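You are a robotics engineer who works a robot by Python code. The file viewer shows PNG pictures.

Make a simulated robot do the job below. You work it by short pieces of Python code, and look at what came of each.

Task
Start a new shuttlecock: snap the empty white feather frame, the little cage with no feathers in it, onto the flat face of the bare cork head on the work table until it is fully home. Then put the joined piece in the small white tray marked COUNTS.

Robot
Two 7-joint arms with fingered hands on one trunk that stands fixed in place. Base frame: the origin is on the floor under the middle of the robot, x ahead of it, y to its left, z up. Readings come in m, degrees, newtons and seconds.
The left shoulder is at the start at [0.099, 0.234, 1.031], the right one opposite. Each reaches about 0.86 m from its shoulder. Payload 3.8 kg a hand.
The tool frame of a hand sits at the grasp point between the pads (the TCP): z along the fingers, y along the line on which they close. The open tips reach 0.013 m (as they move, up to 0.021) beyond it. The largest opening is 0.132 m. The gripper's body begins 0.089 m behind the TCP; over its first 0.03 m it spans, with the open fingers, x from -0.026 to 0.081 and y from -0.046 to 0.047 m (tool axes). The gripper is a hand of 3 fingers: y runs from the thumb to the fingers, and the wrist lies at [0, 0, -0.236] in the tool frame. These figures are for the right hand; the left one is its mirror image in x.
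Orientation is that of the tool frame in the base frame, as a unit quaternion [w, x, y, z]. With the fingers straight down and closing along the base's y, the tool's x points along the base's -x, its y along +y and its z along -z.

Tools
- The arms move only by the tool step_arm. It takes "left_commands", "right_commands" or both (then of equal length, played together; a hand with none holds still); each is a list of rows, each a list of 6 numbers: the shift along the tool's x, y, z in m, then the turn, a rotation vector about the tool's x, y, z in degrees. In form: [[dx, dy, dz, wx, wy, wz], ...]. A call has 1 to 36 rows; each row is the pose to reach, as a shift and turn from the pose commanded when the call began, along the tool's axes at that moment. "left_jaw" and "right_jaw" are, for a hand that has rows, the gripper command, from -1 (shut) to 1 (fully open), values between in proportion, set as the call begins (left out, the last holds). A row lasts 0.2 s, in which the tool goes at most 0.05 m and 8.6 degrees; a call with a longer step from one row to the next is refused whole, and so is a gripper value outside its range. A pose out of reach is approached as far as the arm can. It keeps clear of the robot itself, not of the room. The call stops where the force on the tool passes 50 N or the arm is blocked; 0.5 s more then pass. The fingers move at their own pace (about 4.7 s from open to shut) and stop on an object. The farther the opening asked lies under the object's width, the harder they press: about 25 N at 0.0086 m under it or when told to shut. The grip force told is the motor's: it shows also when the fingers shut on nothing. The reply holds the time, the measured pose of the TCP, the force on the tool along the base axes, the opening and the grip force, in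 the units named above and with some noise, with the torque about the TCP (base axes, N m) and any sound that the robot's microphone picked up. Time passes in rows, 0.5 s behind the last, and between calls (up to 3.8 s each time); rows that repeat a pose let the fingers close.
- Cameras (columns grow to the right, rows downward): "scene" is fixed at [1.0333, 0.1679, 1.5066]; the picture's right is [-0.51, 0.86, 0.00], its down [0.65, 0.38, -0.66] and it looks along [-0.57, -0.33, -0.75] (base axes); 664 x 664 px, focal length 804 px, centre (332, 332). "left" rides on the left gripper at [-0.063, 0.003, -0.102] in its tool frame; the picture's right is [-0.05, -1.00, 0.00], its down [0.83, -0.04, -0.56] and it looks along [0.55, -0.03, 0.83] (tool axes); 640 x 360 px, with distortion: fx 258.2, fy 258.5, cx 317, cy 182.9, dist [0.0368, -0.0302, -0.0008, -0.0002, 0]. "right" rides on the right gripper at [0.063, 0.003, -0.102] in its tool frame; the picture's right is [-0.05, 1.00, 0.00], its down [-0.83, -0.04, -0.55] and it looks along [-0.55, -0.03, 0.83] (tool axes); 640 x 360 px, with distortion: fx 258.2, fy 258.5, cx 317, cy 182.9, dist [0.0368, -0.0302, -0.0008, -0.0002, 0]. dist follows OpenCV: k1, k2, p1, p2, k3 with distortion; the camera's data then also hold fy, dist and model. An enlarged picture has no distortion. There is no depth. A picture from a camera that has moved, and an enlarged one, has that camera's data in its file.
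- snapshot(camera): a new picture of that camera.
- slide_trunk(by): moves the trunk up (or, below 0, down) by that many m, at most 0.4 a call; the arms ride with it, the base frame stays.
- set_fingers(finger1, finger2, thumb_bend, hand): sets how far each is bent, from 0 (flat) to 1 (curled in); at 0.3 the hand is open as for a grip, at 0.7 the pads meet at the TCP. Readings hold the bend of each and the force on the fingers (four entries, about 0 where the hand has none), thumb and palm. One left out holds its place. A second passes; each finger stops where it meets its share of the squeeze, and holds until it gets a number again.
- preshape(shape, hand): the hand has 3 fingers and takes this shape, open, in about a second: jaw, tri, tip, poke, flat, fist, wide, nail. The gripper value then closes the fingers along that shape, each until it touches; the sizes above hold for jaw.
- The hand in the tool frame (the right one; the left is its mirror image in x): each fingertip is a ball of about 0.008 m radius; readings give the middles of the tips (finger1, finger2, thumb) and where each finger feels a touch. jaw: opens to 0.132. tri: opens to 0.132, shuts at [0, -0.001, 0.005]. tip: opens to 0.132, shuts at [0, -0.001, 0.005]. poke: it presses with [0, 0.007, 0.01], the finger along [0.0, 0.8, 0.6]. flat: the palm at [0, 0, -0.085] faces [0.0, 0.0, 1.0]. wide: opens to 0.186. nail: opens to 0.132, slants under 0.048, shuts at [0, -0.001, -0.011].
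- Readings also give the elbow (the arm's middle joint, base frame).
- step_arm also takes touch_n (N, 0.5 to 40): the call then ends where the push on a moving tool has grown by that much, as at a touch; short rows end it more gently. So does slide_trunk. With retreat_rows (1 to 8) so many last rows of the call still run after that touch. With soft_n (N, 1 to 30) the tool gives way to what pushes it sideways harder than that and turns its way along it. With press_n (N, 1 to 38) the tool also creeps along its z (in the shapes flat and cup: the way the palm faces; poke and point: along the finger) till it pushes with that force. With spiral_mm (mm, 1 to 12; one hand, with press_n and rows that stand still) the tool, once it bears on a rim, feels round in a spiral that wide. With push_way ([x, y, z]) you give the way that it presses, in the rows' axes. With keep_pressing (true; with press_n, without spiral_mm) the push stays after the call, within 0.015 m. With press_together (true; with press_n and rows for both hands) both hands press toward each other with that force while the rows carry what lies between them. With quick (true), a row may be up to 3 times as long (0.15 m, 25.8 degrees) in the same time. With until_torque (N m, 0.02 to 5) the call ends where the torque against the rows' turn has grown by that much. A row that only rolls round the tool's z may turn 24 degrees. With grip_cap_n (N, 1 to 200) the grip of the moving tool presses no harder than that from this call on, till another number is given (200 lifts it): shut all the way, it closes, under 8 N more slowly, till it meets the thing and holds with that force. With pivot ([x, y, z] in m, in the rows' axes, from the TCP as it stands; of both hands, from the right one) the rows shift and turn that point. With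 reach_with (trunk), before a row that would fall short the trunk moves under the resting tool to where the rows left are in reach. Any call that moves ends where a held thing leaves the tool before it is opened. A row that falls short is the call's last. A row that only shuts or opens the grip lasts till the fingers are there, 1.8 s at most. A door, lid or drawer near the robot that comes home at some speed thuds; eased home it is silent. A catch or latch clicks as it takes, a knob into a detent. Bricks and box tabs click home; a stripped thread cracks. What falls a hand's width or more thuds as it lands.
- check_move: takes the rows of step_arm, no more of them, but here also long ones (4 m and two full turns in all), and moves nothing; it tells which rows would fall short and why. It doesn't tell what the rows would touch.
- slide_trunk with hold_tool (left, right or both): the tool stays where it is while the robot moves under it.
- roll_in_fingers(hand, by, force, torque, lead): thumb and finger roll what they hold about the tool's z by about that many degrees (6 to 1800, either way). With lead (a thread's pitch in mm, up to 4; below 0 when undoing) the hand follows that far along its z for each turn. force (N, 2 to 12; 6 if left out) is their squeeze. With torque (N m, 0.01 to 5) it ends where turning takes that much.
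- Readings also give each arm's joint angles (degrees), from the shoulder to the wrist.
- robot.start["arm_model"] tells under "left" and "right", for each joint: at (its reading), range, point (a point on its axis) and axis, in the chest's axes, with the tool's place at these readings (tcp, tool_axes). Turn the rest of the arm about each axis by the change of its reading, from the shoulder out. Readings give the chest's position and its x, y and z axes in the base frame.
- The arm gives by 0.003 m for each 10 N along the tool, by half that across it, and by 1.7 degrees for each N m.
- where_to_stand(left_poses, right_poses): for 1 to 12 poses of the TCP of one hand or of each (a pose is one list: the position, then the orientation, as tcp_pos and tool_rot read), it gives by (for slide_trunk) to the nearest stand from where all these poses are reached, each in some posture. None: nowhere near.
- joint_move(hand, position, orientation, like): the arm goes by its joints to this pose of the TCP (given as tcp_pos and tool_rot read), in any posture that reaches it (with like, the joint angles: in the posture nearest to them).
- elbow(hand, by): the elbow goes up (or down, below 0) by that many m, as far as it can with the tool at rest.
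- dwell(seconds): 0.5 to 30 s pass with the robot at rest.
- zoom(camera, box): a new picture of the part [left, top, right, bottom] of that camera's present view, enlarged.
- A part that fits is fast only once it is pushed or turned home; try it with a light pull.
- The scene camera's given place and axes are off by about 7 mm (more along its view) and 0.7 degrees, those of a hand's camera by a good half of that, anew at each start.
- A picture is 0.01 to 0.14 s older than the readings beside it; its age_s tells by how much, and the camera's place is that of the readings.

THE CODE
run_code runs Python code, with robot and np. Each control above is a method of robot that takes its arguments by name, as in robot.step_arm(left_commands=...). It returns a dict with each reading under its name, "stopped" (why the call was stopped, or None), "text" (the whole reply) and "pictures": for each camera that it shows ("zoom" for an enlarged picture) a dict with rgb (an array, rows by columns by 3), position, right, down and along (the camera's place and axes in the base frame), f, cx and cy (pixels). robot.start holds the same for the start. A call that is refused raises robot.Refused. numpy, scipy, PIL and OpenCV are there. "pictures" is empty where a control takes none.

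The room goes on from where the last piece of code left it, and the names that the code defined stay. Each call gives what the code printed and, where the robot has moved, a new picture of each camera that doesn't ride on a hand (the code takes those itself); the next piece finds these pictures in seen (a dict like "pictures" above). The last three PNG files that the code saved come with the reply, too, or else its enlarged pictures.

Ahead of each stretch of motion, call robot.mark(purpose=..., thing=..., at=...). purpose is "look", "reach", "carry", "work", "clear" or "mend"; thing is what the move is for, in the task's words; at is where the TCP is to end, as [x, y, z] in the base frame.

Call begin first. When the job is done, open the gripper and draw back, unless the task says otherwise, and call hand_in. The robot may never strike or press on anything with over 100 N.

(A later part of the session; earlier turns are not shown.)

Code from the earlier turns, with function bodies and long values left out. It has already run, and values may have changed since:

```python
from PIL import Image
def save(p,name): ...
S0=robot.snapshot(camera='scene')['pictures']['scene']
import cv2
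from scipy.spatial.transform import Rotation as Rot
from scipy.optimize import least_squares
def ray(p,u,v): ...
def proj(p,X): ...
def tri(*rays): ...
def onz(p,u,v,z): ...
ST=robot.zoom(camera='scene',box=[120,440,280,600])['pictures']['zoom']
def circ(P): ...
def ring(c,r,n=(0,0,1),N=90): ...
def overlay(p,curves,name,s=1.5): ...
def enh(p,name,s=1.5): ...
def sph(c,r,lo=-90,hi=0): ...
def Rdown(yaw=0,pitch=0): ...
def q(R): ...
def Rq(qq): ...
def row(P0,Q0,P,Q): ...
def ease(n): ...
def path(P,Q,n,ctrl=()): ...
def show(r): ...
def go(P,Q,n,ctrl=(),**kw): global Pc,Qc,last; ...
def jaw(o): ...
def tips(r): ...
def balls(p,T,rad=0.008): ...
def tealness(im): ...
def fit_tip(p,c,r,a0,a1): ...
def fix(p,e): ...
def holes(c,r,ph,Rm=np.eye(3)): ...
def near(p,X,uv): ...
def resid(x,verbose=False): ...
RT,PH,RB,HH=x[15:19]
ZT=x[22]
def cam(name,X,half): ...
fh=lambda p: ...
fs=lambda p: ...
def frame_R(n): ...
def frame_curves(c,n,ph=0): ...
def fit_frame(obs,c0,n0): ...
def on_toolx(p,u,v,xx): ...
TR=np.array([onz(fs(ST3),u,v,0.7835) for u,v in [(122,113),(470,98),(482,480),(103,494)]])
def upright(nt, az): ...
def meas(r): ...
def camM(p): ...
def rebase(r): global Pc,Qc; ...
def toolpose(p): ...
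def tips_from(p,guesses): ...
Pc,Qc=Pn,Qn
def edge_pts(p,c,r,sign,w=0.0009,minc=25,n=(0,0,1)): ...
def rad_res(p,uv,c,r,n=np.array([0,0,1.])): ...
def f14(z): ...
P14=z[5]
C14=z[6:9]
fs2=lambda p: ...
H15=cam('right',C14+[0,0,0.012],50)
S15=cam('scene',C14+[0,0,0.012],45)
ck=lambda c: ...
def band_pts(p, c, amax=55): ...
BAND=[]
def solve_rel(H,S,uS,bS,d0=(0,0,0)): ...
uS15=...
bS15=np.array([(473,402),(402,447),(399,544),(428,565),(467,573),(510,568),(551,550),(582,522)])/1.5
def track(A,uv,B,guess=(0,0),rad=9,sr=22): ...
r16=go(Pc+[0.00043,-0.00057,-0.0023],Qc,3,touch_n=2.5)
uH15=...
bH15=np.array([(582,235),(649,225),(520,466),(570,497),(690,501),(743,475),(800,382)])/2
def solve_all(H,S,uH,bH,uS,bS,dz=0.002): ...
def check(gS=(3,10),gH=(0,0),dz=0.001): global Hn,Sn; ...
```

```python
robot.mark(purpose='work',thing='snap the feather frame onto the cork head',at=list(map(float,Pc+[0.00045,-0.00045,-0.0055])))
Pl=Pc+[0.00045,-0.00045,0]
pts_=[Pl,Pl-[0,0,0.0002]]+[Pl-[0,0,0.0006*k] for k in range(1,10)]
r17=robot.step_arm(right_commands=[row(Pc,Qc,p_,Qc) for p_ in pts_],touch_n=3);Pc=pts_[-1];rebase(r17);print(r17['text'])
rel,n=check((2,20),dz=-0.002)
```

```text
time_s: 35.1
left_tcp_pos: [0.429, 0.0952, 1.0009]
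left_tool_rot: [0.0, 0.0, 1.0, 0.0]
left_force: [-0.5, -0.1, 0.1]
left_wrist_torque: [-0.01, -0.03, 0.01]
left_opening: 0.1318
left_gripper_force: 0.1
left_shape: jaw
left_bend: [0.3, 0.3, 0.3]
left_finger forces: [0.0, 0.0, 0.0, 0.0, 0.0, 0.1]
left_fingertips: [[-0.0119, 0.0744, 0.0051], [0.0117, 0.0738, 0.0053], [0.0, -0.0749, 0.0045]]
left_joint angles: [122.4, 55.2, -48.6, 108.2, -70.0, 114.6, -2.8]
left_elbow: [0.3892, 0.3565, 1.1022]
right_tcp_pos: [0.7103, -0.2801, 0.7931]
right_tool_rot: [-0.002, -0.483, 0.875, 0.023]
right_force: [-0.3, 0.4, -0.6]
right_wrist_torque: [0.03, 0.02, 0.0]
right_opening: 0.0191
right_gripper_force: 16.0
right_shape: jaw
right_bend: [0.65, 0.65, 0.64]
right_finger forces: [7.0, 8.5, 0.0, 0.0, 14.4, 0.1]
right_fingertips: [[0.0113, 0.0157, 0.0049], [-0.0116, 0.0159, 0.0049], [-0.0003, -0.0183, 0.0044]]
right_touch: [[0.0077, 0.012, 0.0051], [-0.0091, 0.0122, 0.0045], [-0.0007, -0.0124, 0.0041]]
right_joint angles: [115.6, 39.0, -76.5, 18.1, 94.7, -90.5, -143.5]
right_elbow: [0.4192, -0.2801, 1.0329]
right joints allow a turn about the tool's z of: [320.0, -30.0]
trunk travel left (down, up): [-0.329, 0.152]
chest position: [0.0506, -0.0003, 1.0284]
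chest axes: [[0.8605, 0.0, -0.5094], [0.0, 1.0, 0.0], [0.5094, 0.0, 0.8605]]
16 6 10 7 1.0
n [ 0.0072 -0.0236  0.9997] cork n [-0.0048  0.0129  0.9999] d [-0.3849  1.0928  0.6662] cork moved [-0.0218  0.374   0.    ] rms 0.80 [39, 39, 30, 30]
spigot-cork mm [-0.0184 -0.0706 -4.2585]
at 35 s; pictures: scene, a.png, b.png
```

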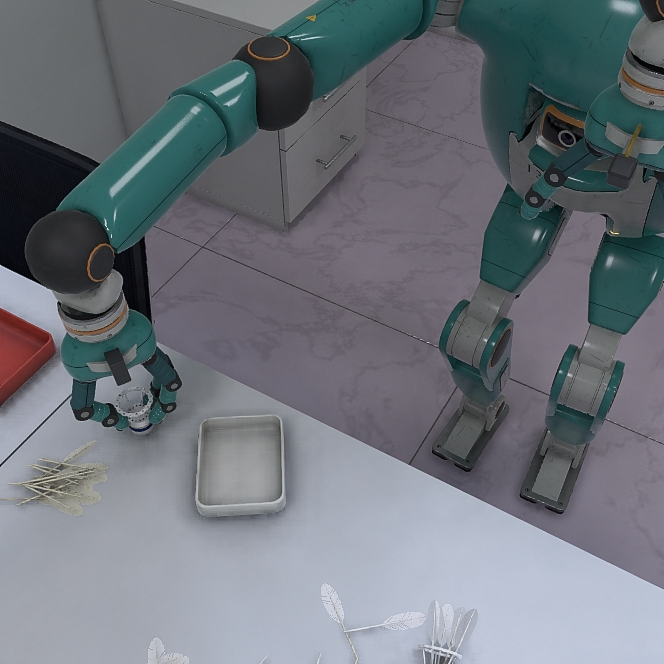

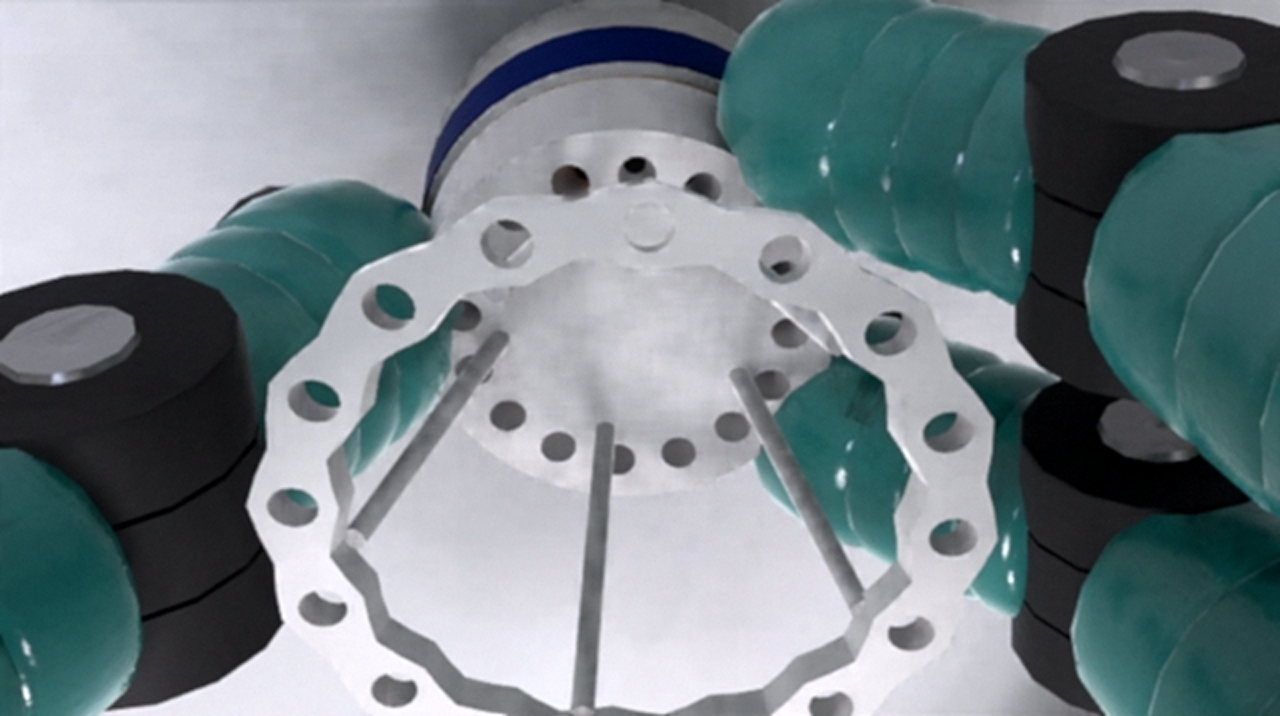

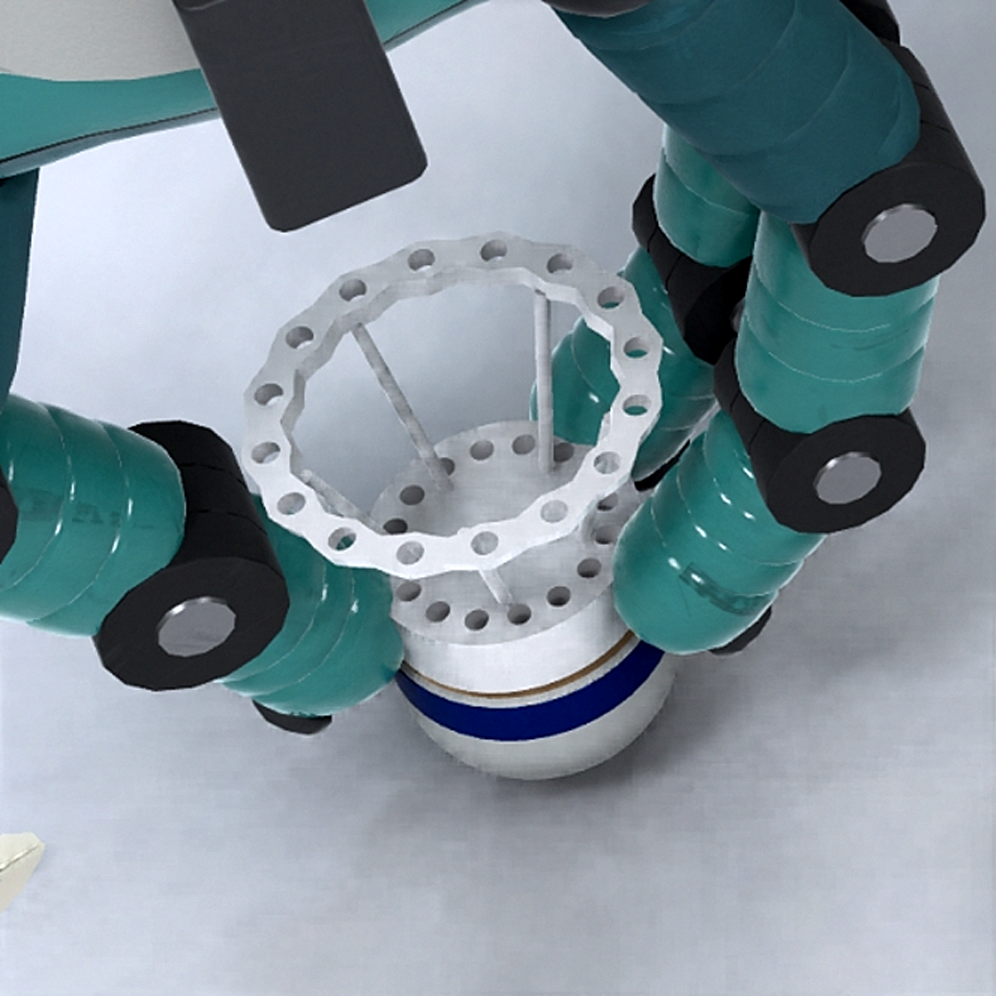

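```python
def brief(r): print('\n'.join(l for l in r['text'].split('\n') if not l.startswith(('left','chest','trunk','right_joint','right_elbow','right joints','right_shape','right_bend'))))
P17=Pc.copy()
pts_=[Pc-[0,0,0.0005*k] for k in range(1,14)]
r18=robot.step_arm(right_commands=[row(Pc,Qc,p_,Qc) for p_ in pts_],touch_n=14);Pc=pts_[-1];Q17=Qc;rebase(r18);brief(r18)
rel,n=check((2,34),dz=-0.005)
```

```text
time_s: 37.9
right_tcp_pos: [0.7109, -0.279, 0.7919]
right_tool_rot: [-0.001, -0.485, 0.874, 0.023]
right_force: [0.6, -0.3, 9.4]
right_wrist_torque: [-0.04, 0.01, 0.0]
right_opening: 0.0193
right_gripper_force: 15.9
right_finger forces: [8.7, 9.7, 0.0, 0.0, 16.6, 0.0]
right_fingertips: [[0.0113, 0.0157, 0.0049], [-0.0116, 0.0159, 0.0049], [-0.0003, -0.0183, 0.0044]]
right_touch: [[0.0082, 0.012, 0.0058], [-0.0092, 0.0115, 0.0044], [-0.0009, -0.012, 0.0041]]
heard: snap
15 8 11 7 1.0
n [ 0.0091 -0.0219  0.9997] cork n [ 0.0039 -0.0167  0.9999] d [-0.2767  0.7902  1.6148] cork moved [0.1542 0.1733 0.    ] rms 0.31 [37, 37, 27, 27]
spigot-cork mm [-0.0238  0.0403 -5.0273]
at 38 s; pictures: scene, a.png, b.png
```

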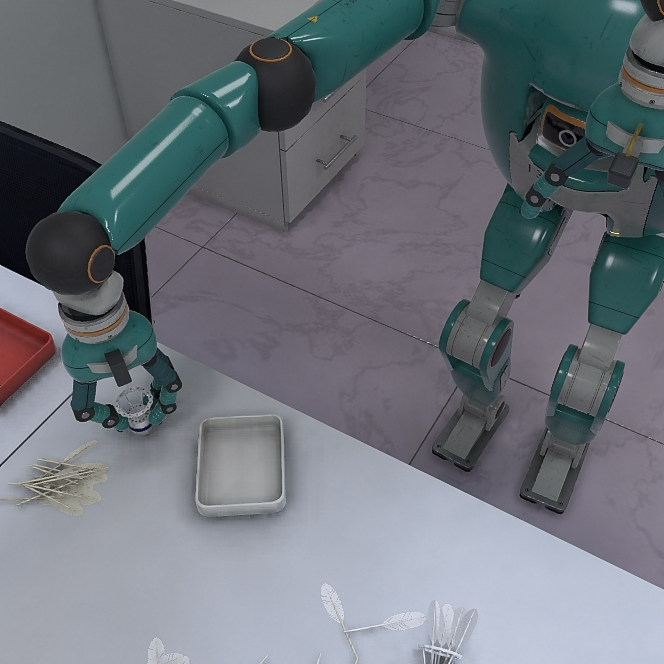

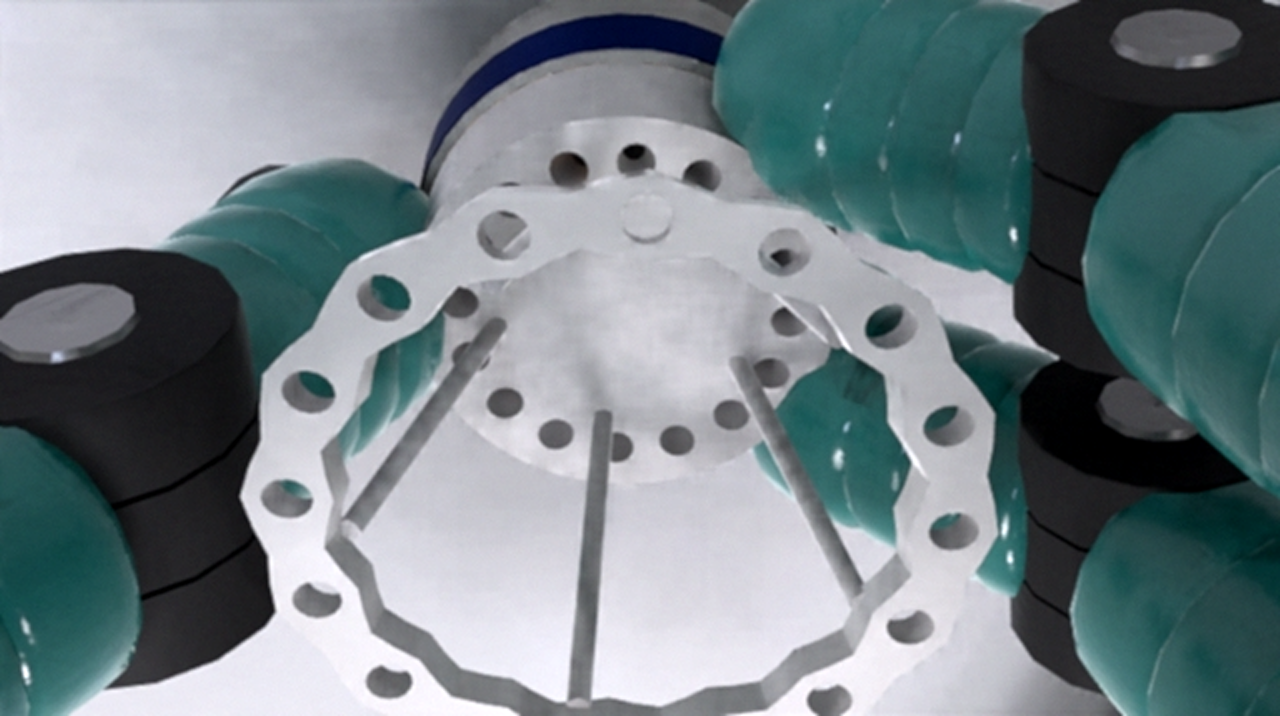

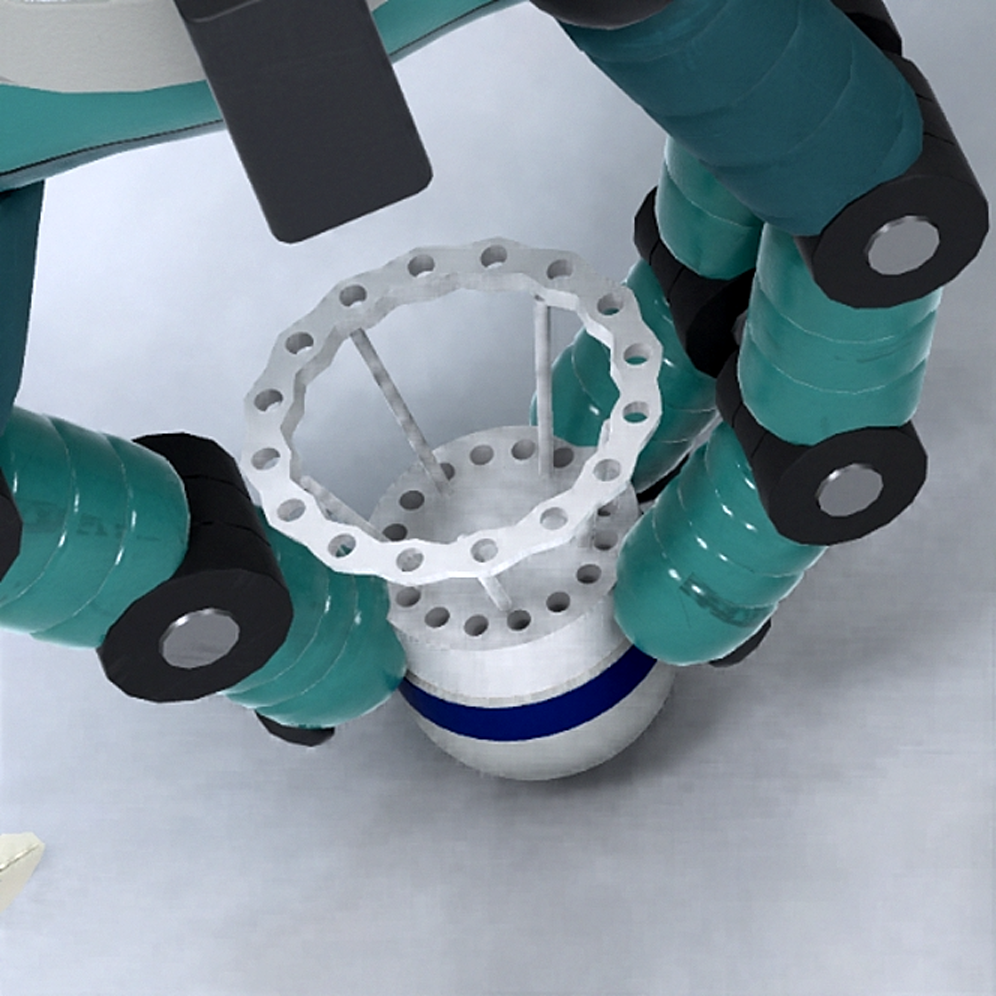

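```python
pts_=[Pc-[0,0,0.001*k] for k in range(1,5)]
r19=robot.step_arm(right_commands=[row(Pc,Qc,p_,Qc) for p_ in pts_]);Pc=pts_[-1];rebase(r19);brief(r19)
rel,n=check((2,34),dz=-0.005)
Pl=P17+[0,0,0.008]
robot.mark(purpose='work',thing='light pull on the feather frame: the cork head must come along',at=list(map(float,Pl)))
r20=go(Pl,Q17,5);rebase(r20);brief(r20)
H20=cam('right',C14+[0,0,0.008],62);S20=cam('scene',C14+[0,0,0.012],45)
overlay(fh(H20),ck(C14),'a.png',2);overlay(fs2(S20),ck(C14),'b.png')
ST4=robot.zoom(camera='scene',box=[170,390,330,550])['pictures']['zoom'];overlay(fs(ST4),[np.vstack([np.linspace(TR[i],TR[(i+1)%4],20) for i in range(4)])],'c.png',1)
```

```text
time_s: 39.0
right_tcp_pos: [0.7113, -0.2798, 0.7897]
right_tool_rot: [0.0, -0.483, 0.875, 0.025]
right_force: [0.2, -1.6, 16.1]
right_wrist_torque: [0.02, 0.06, 0.0]
right_opening: 0.0197
right_gripper_force: 15.9
right_finger forces: [10.9, 11.3, 0.0, 0.0, 18.7, 0.0]
right_fingertips: [[0.0121, 0.0164, 0.0031], [-0.0122, 0.0166, 0.0039], [-0.0003, -0.0183, 0.0044]]
right_touch: [[0.0078, 0.012, 0.0063], [-0.0096, 0.0119, 0.005], [-0.002, -0.0111, 0.0052]]
15 8 9 6 1.0
n [ 0.0192 -0.0382  0.9991] cork n [ 0.0114 -0.0297  0.9995] d [-0.5331 -0.053   0.5642] cork moved [ 0.4278 -0.3723  0.    ] rms 1.27 [37, 37, 29, 29]
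spigot-cork mm [-0.0901  0.1838 -4.8893]
time_s: 40.3
right_tcp_pos: [0.7106, -0.2811, 0.7996]
right_tool_rot: [-0.002, -0.484, 0.875, 0.024]
right_force: [0.3, -0.1, -0.6]
right_wrist_torque: [0.03, 0.01, -0.02]
right_opening: 0.0194
right_gripper_force: 16.2
right_finger forces: [7.5, 10.0, 0.1, 0.0, 15.0, 0.0]
right_fingertips: [[0.0119, 0.016, 0.005], [-0.0122, 0.0166, 0.0039], [-0.0003, -0.0183, 0.0044]]
right_touch: [[0.008, 0.0118, 0.0057], [-0.0092, 0.0127, 0.0053], [-0.001, -0.0118, 0.0033]]
at 40 s; pictures: scene, a.png, b.png, c.png
```

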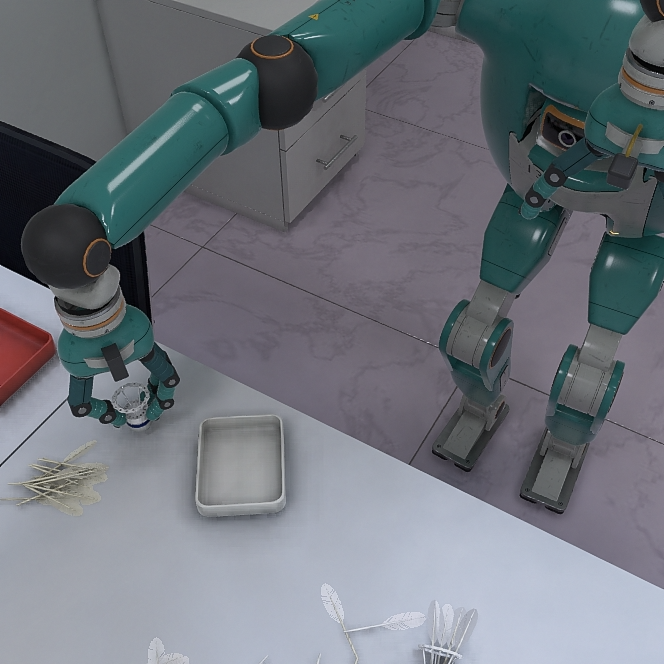

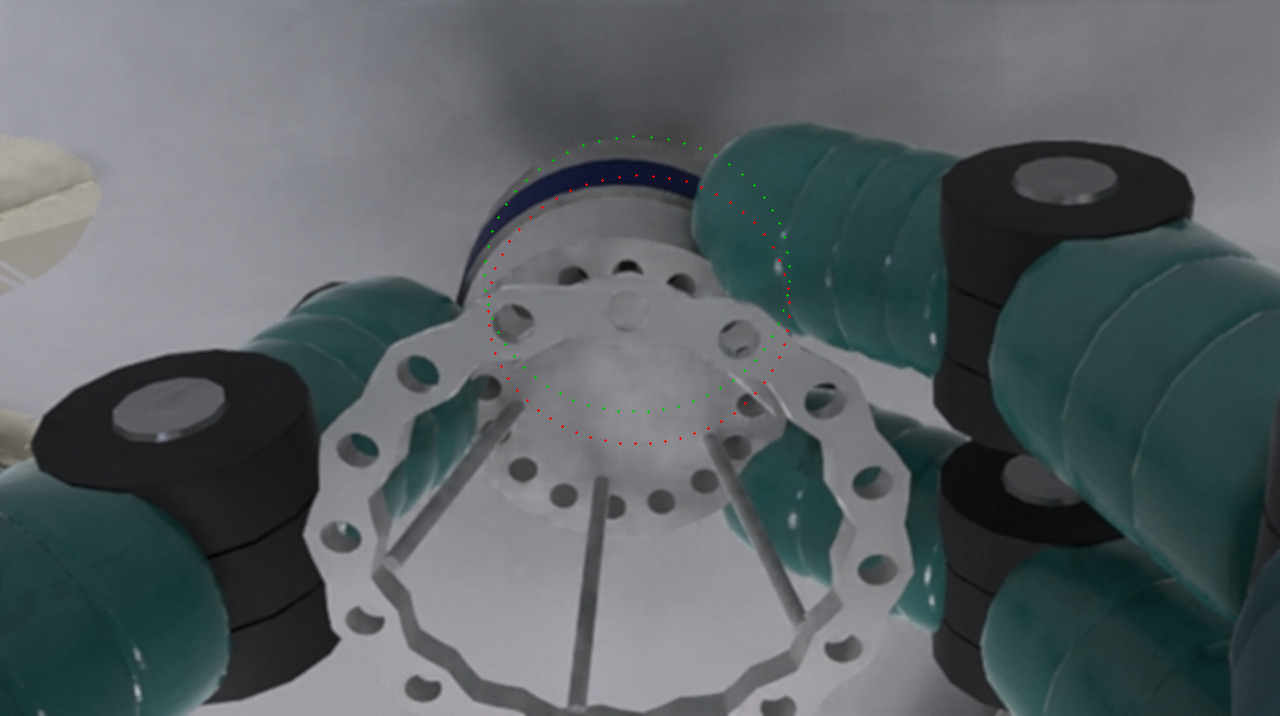

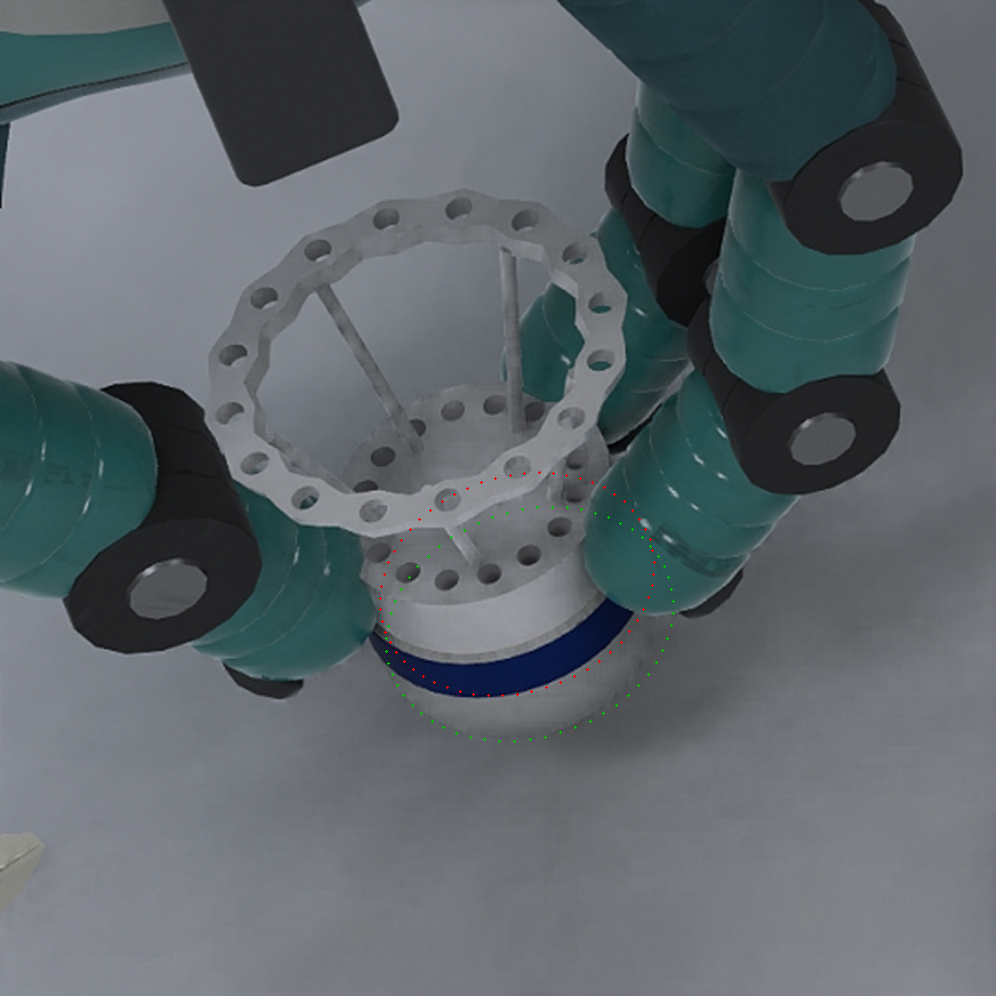

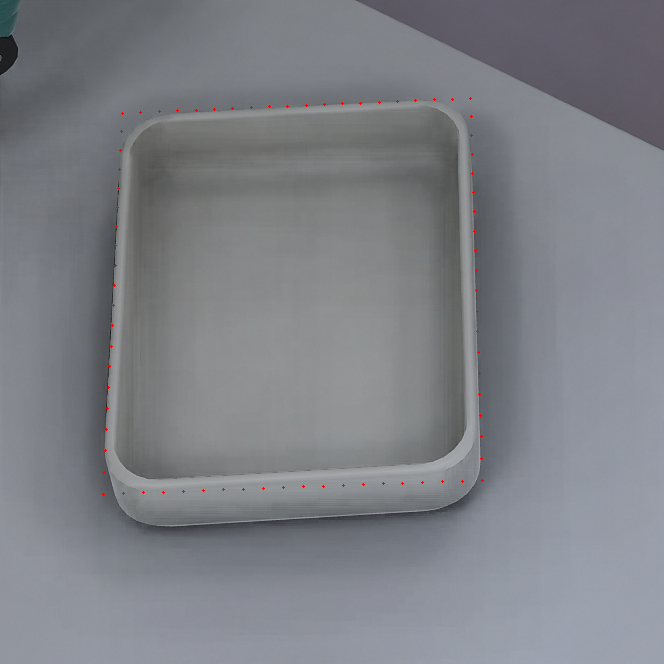

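```python
TC=TR.mean(0);la=(TR[2]+TR[3]-TR[0]-TR[1]);la/=np.linalg.norm(la);az=np.degrees(np.arctan2(la[1],la[0]));sa=np.array([-la[1],la[0],0])
QT=Rdown(az,28)
sph_t=np.array([0,0.001,0.0183])
Sc=TC+0.024*la-0.002*sa;Sc[2]=ZT+0.003+0.014
PT=Sc-QT.apply(sph_t);print(az,PT)
Pe=PT+[0,0,0.007]
ctrl=[Pc+[0,0,0.07],(Pc+Pe)/2+[0,0,0.07],Pe+[0,0,0.07]]
rows=path(Pe,QT,15,ctrl)
for r_ in rows:
    X=Pc+Qc.apply(np.array(r_[:3])+Rot.from_rotvec(np.radians(r_[3:])).apply(sph_t))-TC;print('%.3f %.3f %.3f'%(X@la,X@sa,X[2]-0.014),end=' | ')
chk=robot.check_move(right_commands=rows)['text'].split('\n')[0];print(chk)
if 'every row' in chk:
    robot.mark(purpose='carry',thing='joined piece into the small white tray marked COUNTS',at=list(map(float,PT)))
    r21=go(Pe,QT,15,ctrl);rebase(r21);brief(r21)
    enh(robot.snapshot(camera='right')['pictures']['right'],'a.png',2)
    S21=robot.zoom(camera='scene',box=[170,390,330,550])['pictures']['zoom'];overlay(fs(S21),[np.vstack([np.linspace(TR[i],TR[(i+1)%4],20) for i in range(4)])],'b.png',1.5)
```

```text
34.531988528937106 [ 0.711  -0.1467  0.7933]
-0.059 -0.110 -0.012 | -0.059 -0.110 -0.003 | -0.056 -0.107 0.009 | -0.052 -0.101 0.022 | -0.045 -0.092 0.033 | -0.035 -0.079 0.041 | -0.024 -0.064 0.046 | -0.012 -0.048 0.046 | -0.000 -0.032 0.042 | 0.009 -0.020 0.034 | 0.016 -0.010 0.024 | 0.021 -0.005 0.011 | 0.023 -0.003 -0.001 | 0.024 -0.002 -0.010 | 0.024 -0.002 -0.013 | every row is in reach
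time_s: 43.7
right_tcp_pos: [0.7095, -0.1473, 0.7997]
right_tool_rot: [0.231, -0.289, 0.926, 0.071]
right_force: [1.0, -0.3, -0.1]
right_wrist_torque: [0.02, 0.0, 0.0]
right_opening: 0.0182
right_gripper_force: 16.1
right_finger forces: [8.5, 9.7, 0.0, 0.0, 15.2, 0.1]
right_fingertips: [[0.0119, 0.016, 0.005], [-0.0123, 0.0171, 0.0047], [0.0004, -0.0169, 0.0043]]
right_touch: [[0.0082, 0.0119, 0.0055], [-0.0089, 0.012, 0.0054], [-0.0009, -0.0108, 0.0043]]
at 44 s; pictures: scene, a.png, b.png
```

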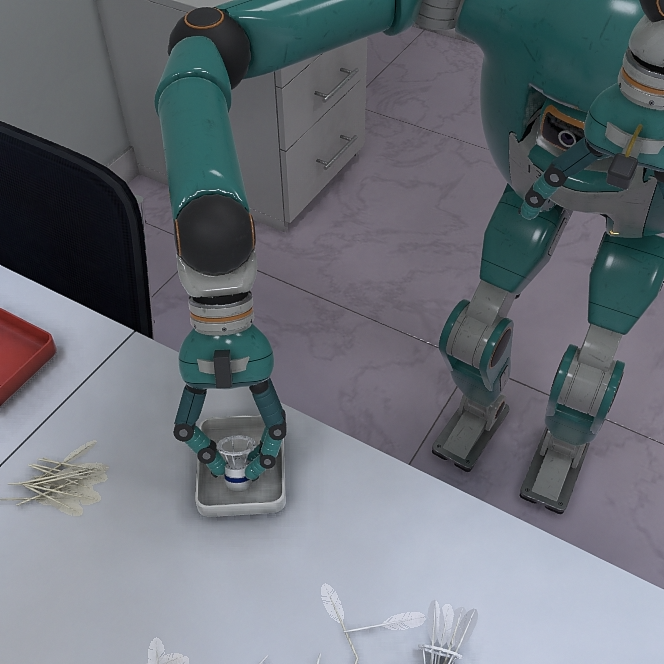

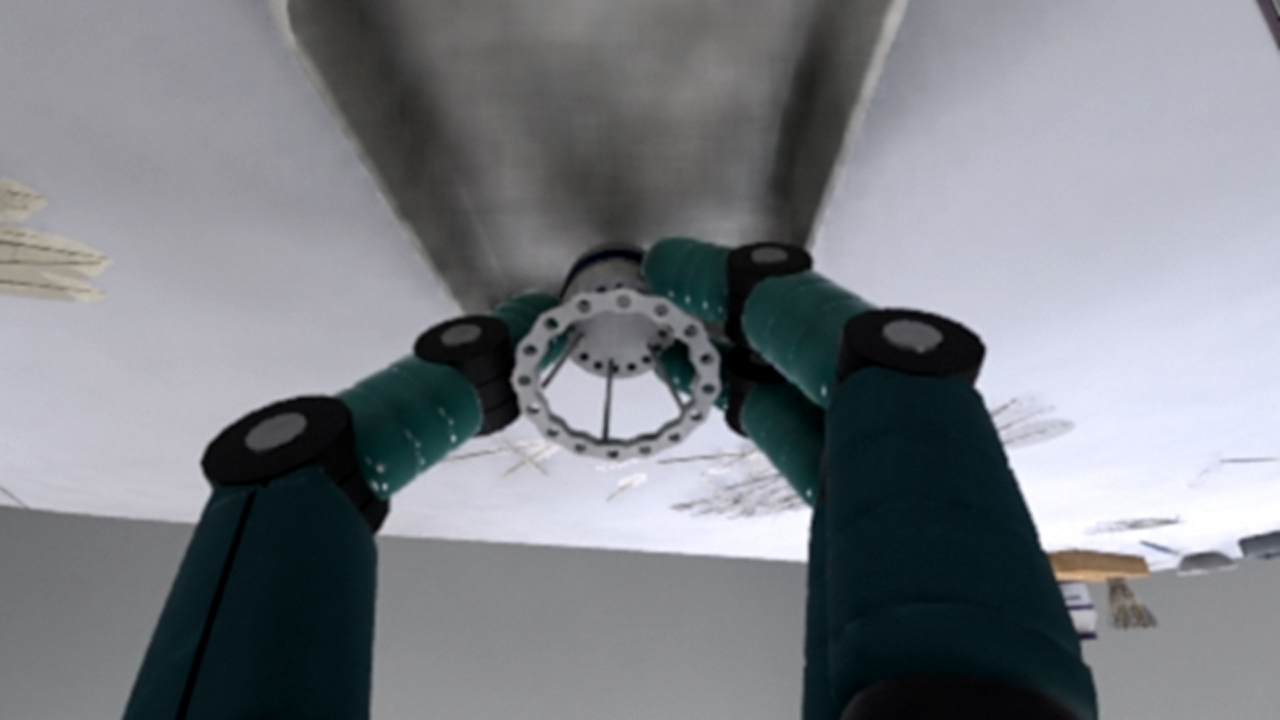

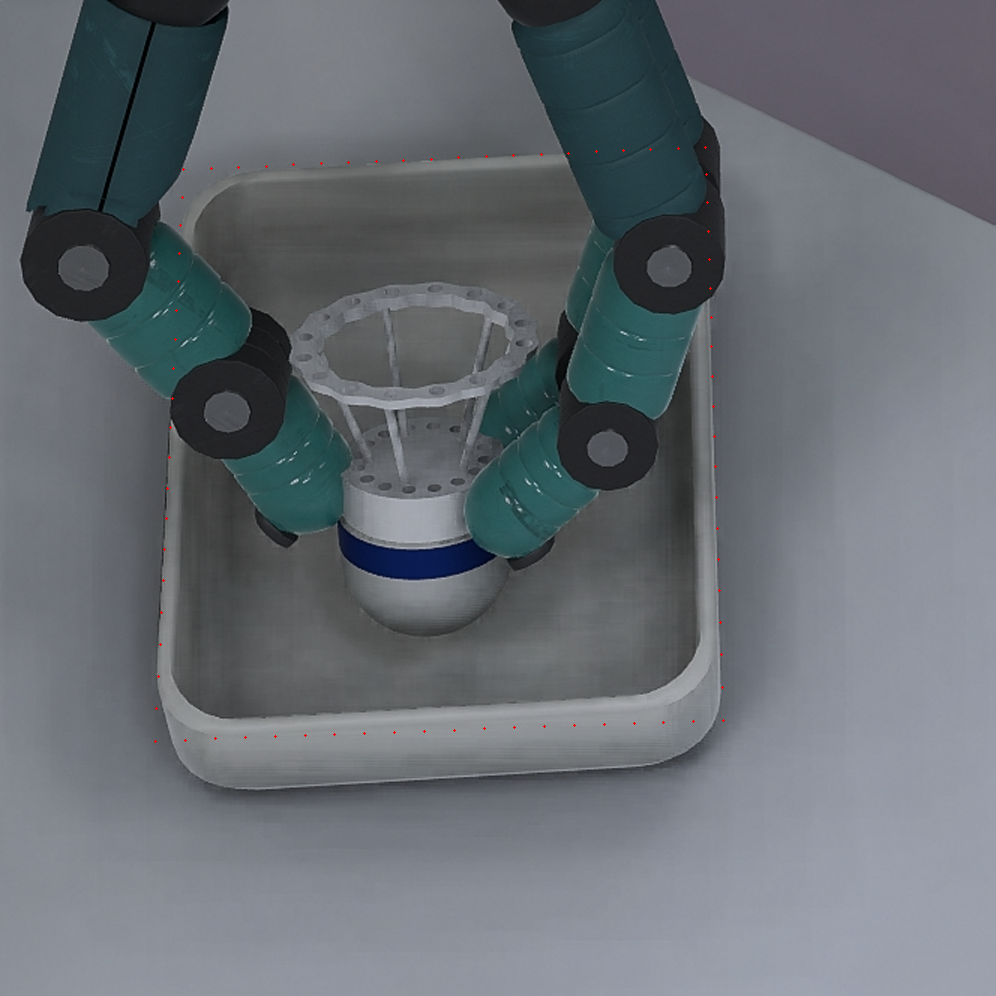

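```python
pts_=[Pc+0.0003*min(k,6)*la-[0,0,0.001*k] for k in range(1,12)]
r22=robot.step_arm(right_commands=[row(Pc,Qc,p_,Qc) for p_ in pts_],touch_n=2);Pc=pts_[-1];rebase(r22);brief(r22)
if r22['stopped'] or r22['right_force'][2]>1:
    robot.mark(purpose='clear',thing='joined piece in the COUNTS tray',at=list(map(float,Pc+[0,0,0.001])))
    r23=go(Pc+[0,0,0.001],Qc,6,right_jaw=jaw(0.040));rebase(r23);brief(r23)
enh(robot.snapshot(camera='right')['pictures']['right'],'a.png',2)
S21=robot.zoom(camera='scene',box=[170,390,330,550])['pictures']['zoom'];overlay(fs(S21),[np.vstack([np.linspace(TR[i],TR[(i+1)%4],20) for i in range(4)])],'b.png',1.5)
```

```text
time_s: 46.1
right_tcp_pos: [0.7127, -0.1465, 0.793]
right_tool_rot: [0.231, -0.289, 0.926, 0.071]
right_force: [0.3, -0.2, -0.5]
right_wrist_torque: [-0.03, -0.01, -0.04]
right_opening: 0.0181
right_gripper_force: 15.7
right_finger forces: [8.5, 10.0, 0.0, 0.0, 15.7, 0.0]
right_fingertips: [[0.0119, 0.016, 0.005], [-0.0123, 0.0171, 0.0047], [0.0004, -0.0169, 0.0043]]
right_touch: [[0.0079, 0.0121, 0.0052], [-0.0093, 0.0121, 0.0047], [-0.0009, -0.0113, 0.004]]
stopped in row 9 (right hand): the force on the tool changed by as much as was asked; the commanded pose now lies on the row's line, as far along as the tool got
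time_s: 48.3
right_tcp_pos: [0.7119, -0.1469, 0.7959]
right_tool_rot: [0.231, -0.289, 0.926, 0.071]
right_force: [-0.1, 0.3, -0.7]
right_wrist_torque: [-0.02, -0.01, 0.0]
right_opening: 0.0391
right_gripper_force: 0.1
right_finger forces: [0.1, 0.0, 0.1, 0.0, 0.1, 0.0]
right_fingertips: [[0.012, 0.0282, 0.0048], [-0.0126, 0.0287, 0.0041], [-0.0001, -0.0287, 0.0045]]
at 48 s; pictures: scene, a.png, b.png
```

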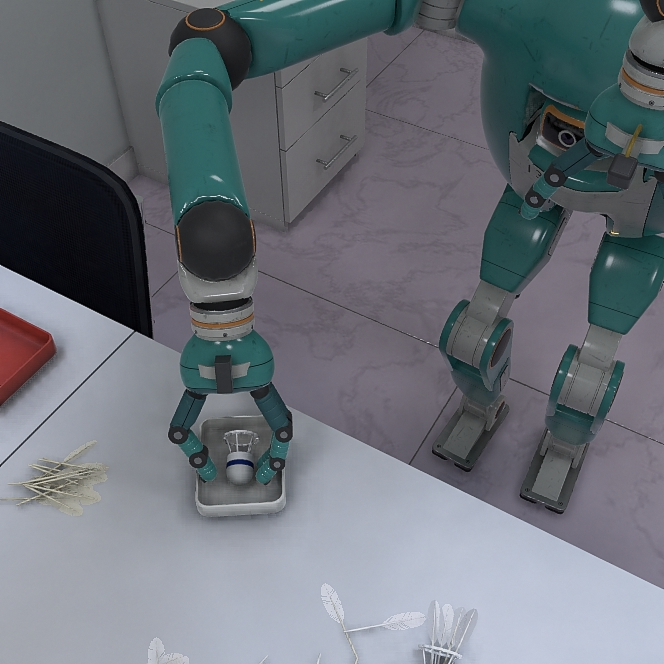

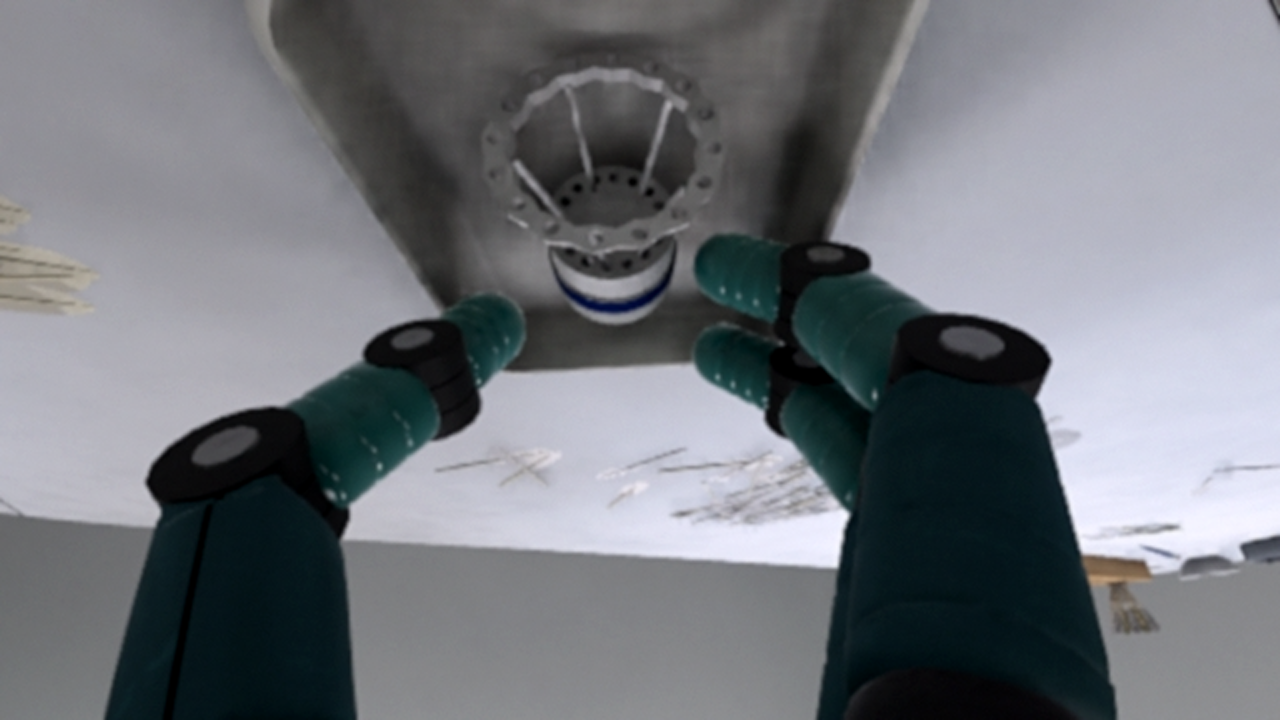

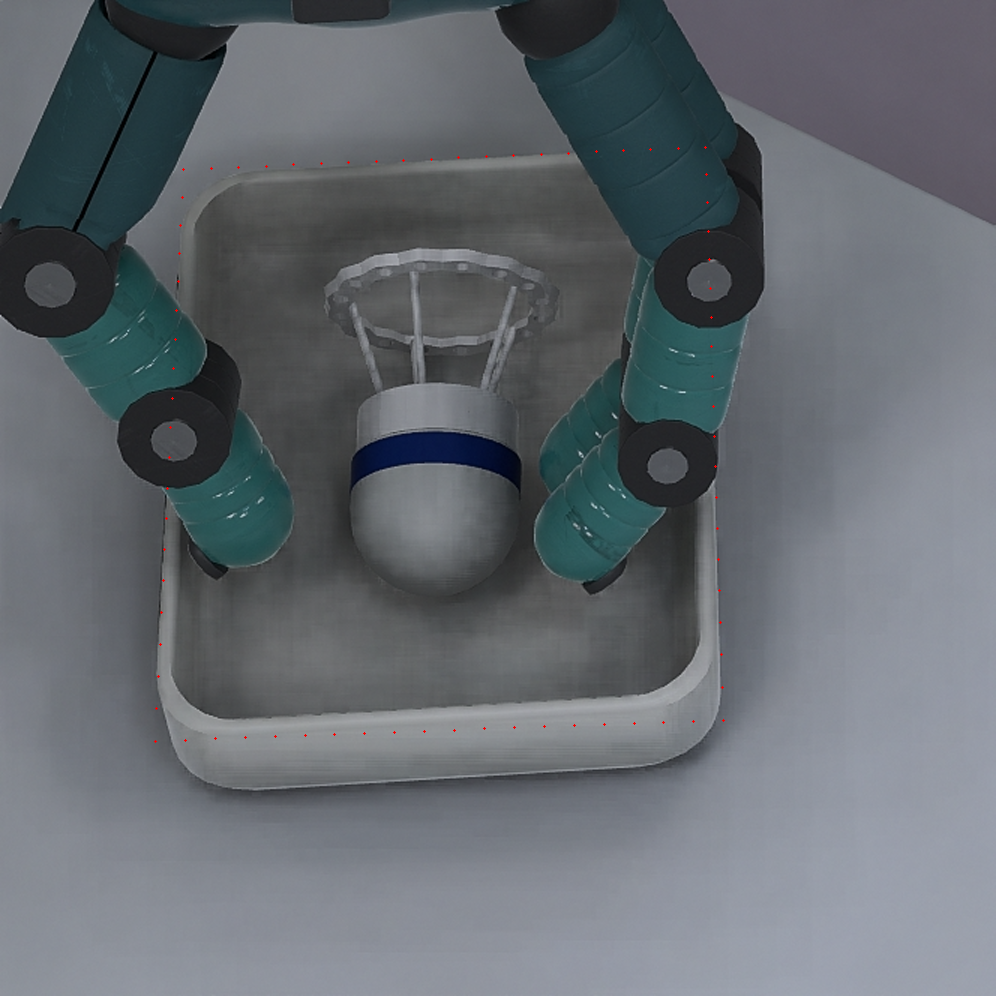

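```python
Pe=Pc+[-0.08,-0.06,0.16]
robot.mark(purpose='clear',thing='joined piece in the COUNTS tray',at=list(map(float,Pe)))
offs=[[0,0,0.012],[0,0,0.035],[-0.004,-0.003,0.064],[-0.016,-0.012,0.092],[-0.034,-0.025,0.118],[-0.054,-0.040,0.139],[-0.070,-0.052,0.153],[-0.078,-0.058,0.159],[-0.08,-0.06,0.16]]
r24=robot.step_arm(right_commands=[row(Pc,Qc,Pc+o,Qc) for o in offs],right_jaw=1);Pc=Pe;rebase(r24);brief(r24)
```

```text
time_s: 50.6
right_tcp_pos: [0.6315, -0.2078, 0.9533]
right_tool_rot: [0.231, -0.289, 0.926, 0.071]
right_force: [0.3, -0.3, -0.6]
right_wrist_torque: [0.0, 0.02, 0.01]
right_opening: 0.1314
right_gripper_force: 0.2
right_finger forces: [0.0, 0.0, 0.1, 0.0, 0.1, 0.0]
right_fingertips: [[0.0128, 0.0742, 0.0054], [-0.0122, 0.0743, 0.0044], [-0.0003, -0.0753, 0.0043]]
at 51 s; pictures: scene
```

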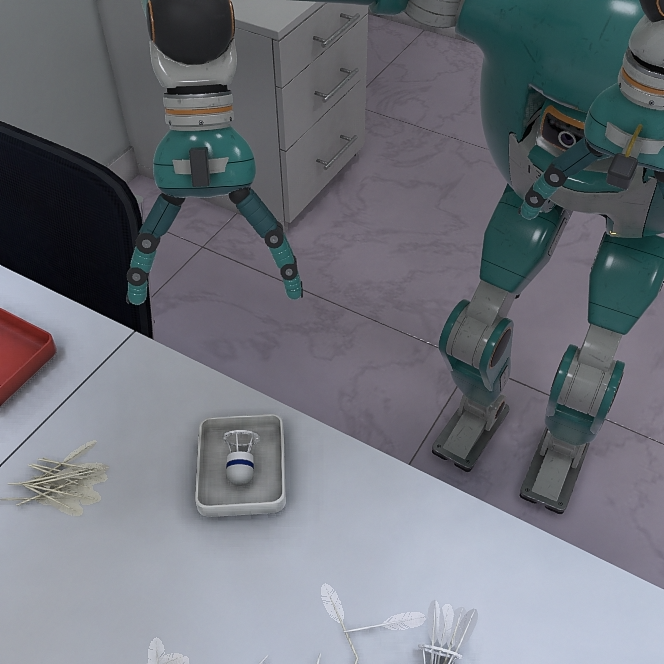

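```python
Sa=robot.zoom(camera='scene',box=[180,405,300,525])['pictures']['zoom'];overlay(fs(Sa),[np.vstack([np.linspace(TR[i],TR[(i+1)%4],20) for i in range(4)])],'a.png',1.5)
enh(robot.snapshot(camera='right')['pictures']['right'],'b.png',2)
Sz=robot.snapshot(camera='scene')['pictures']['scene'];Image.fromarray(np.hstack([S0['rgb'],Sz['rgb']])).save('c.png')
TR0=np.array([onz(fs(ST),u,v,0.7835) for u,v in [(155,128),(524,106),(530,525),(126,548)]]);print('tray shift',TC-TR0.mean(0),np.linalg.norm(TC-TR0.mean(0)))
```

```text
tray shift [-0.0744 -0.0034  0.    ] 0.0744343321136147
at 51 s; pictures: a.png, b.png, c.png
```

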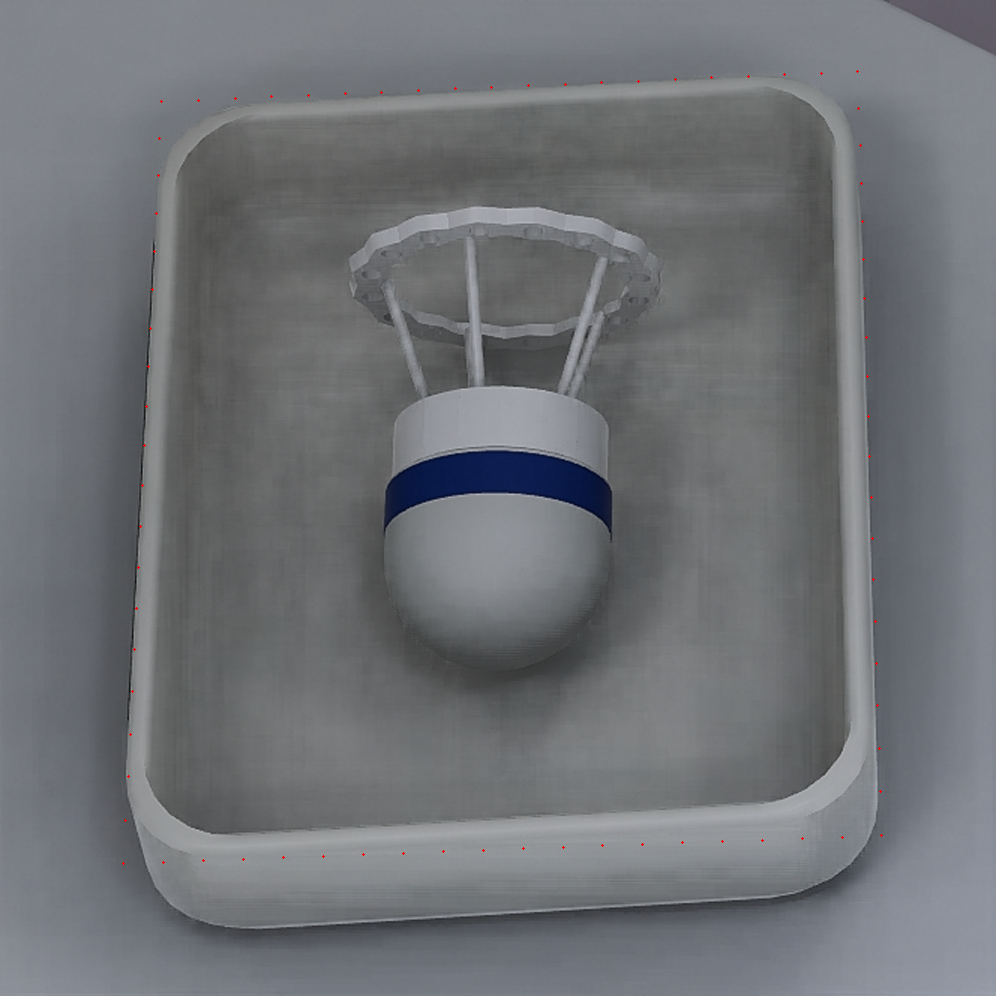

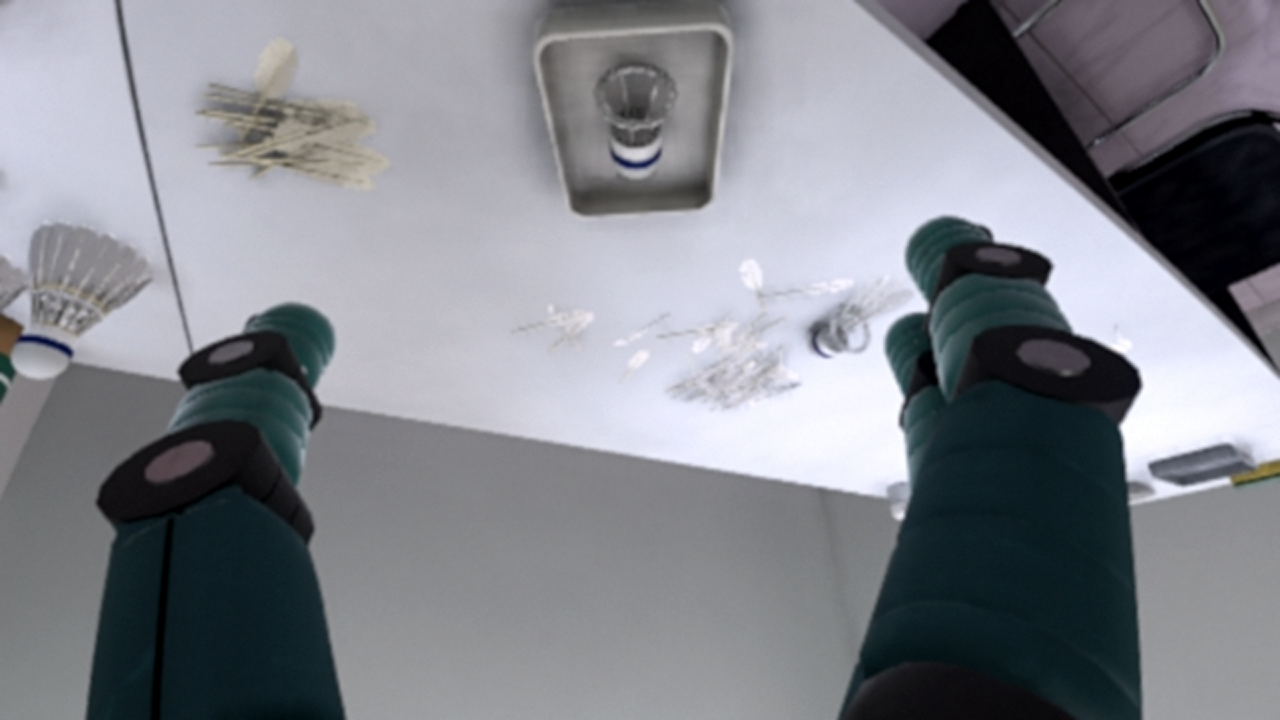

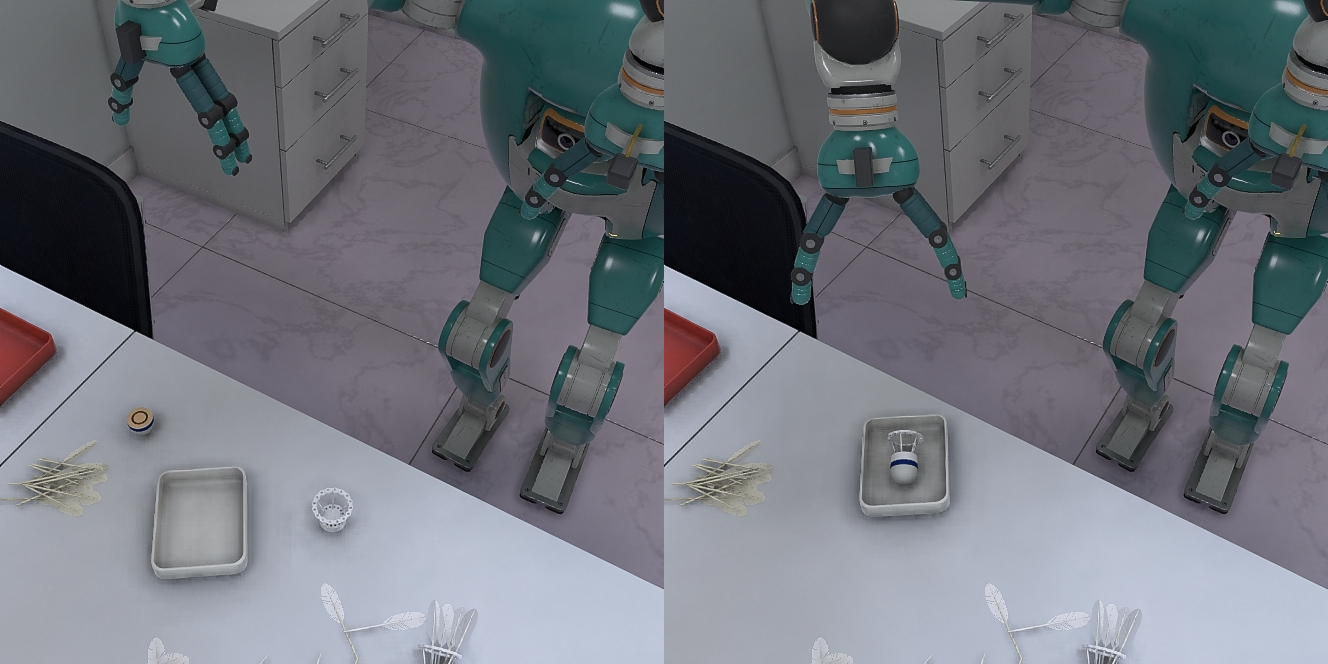

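Request:
hand_in()

```text
Handed in.
```

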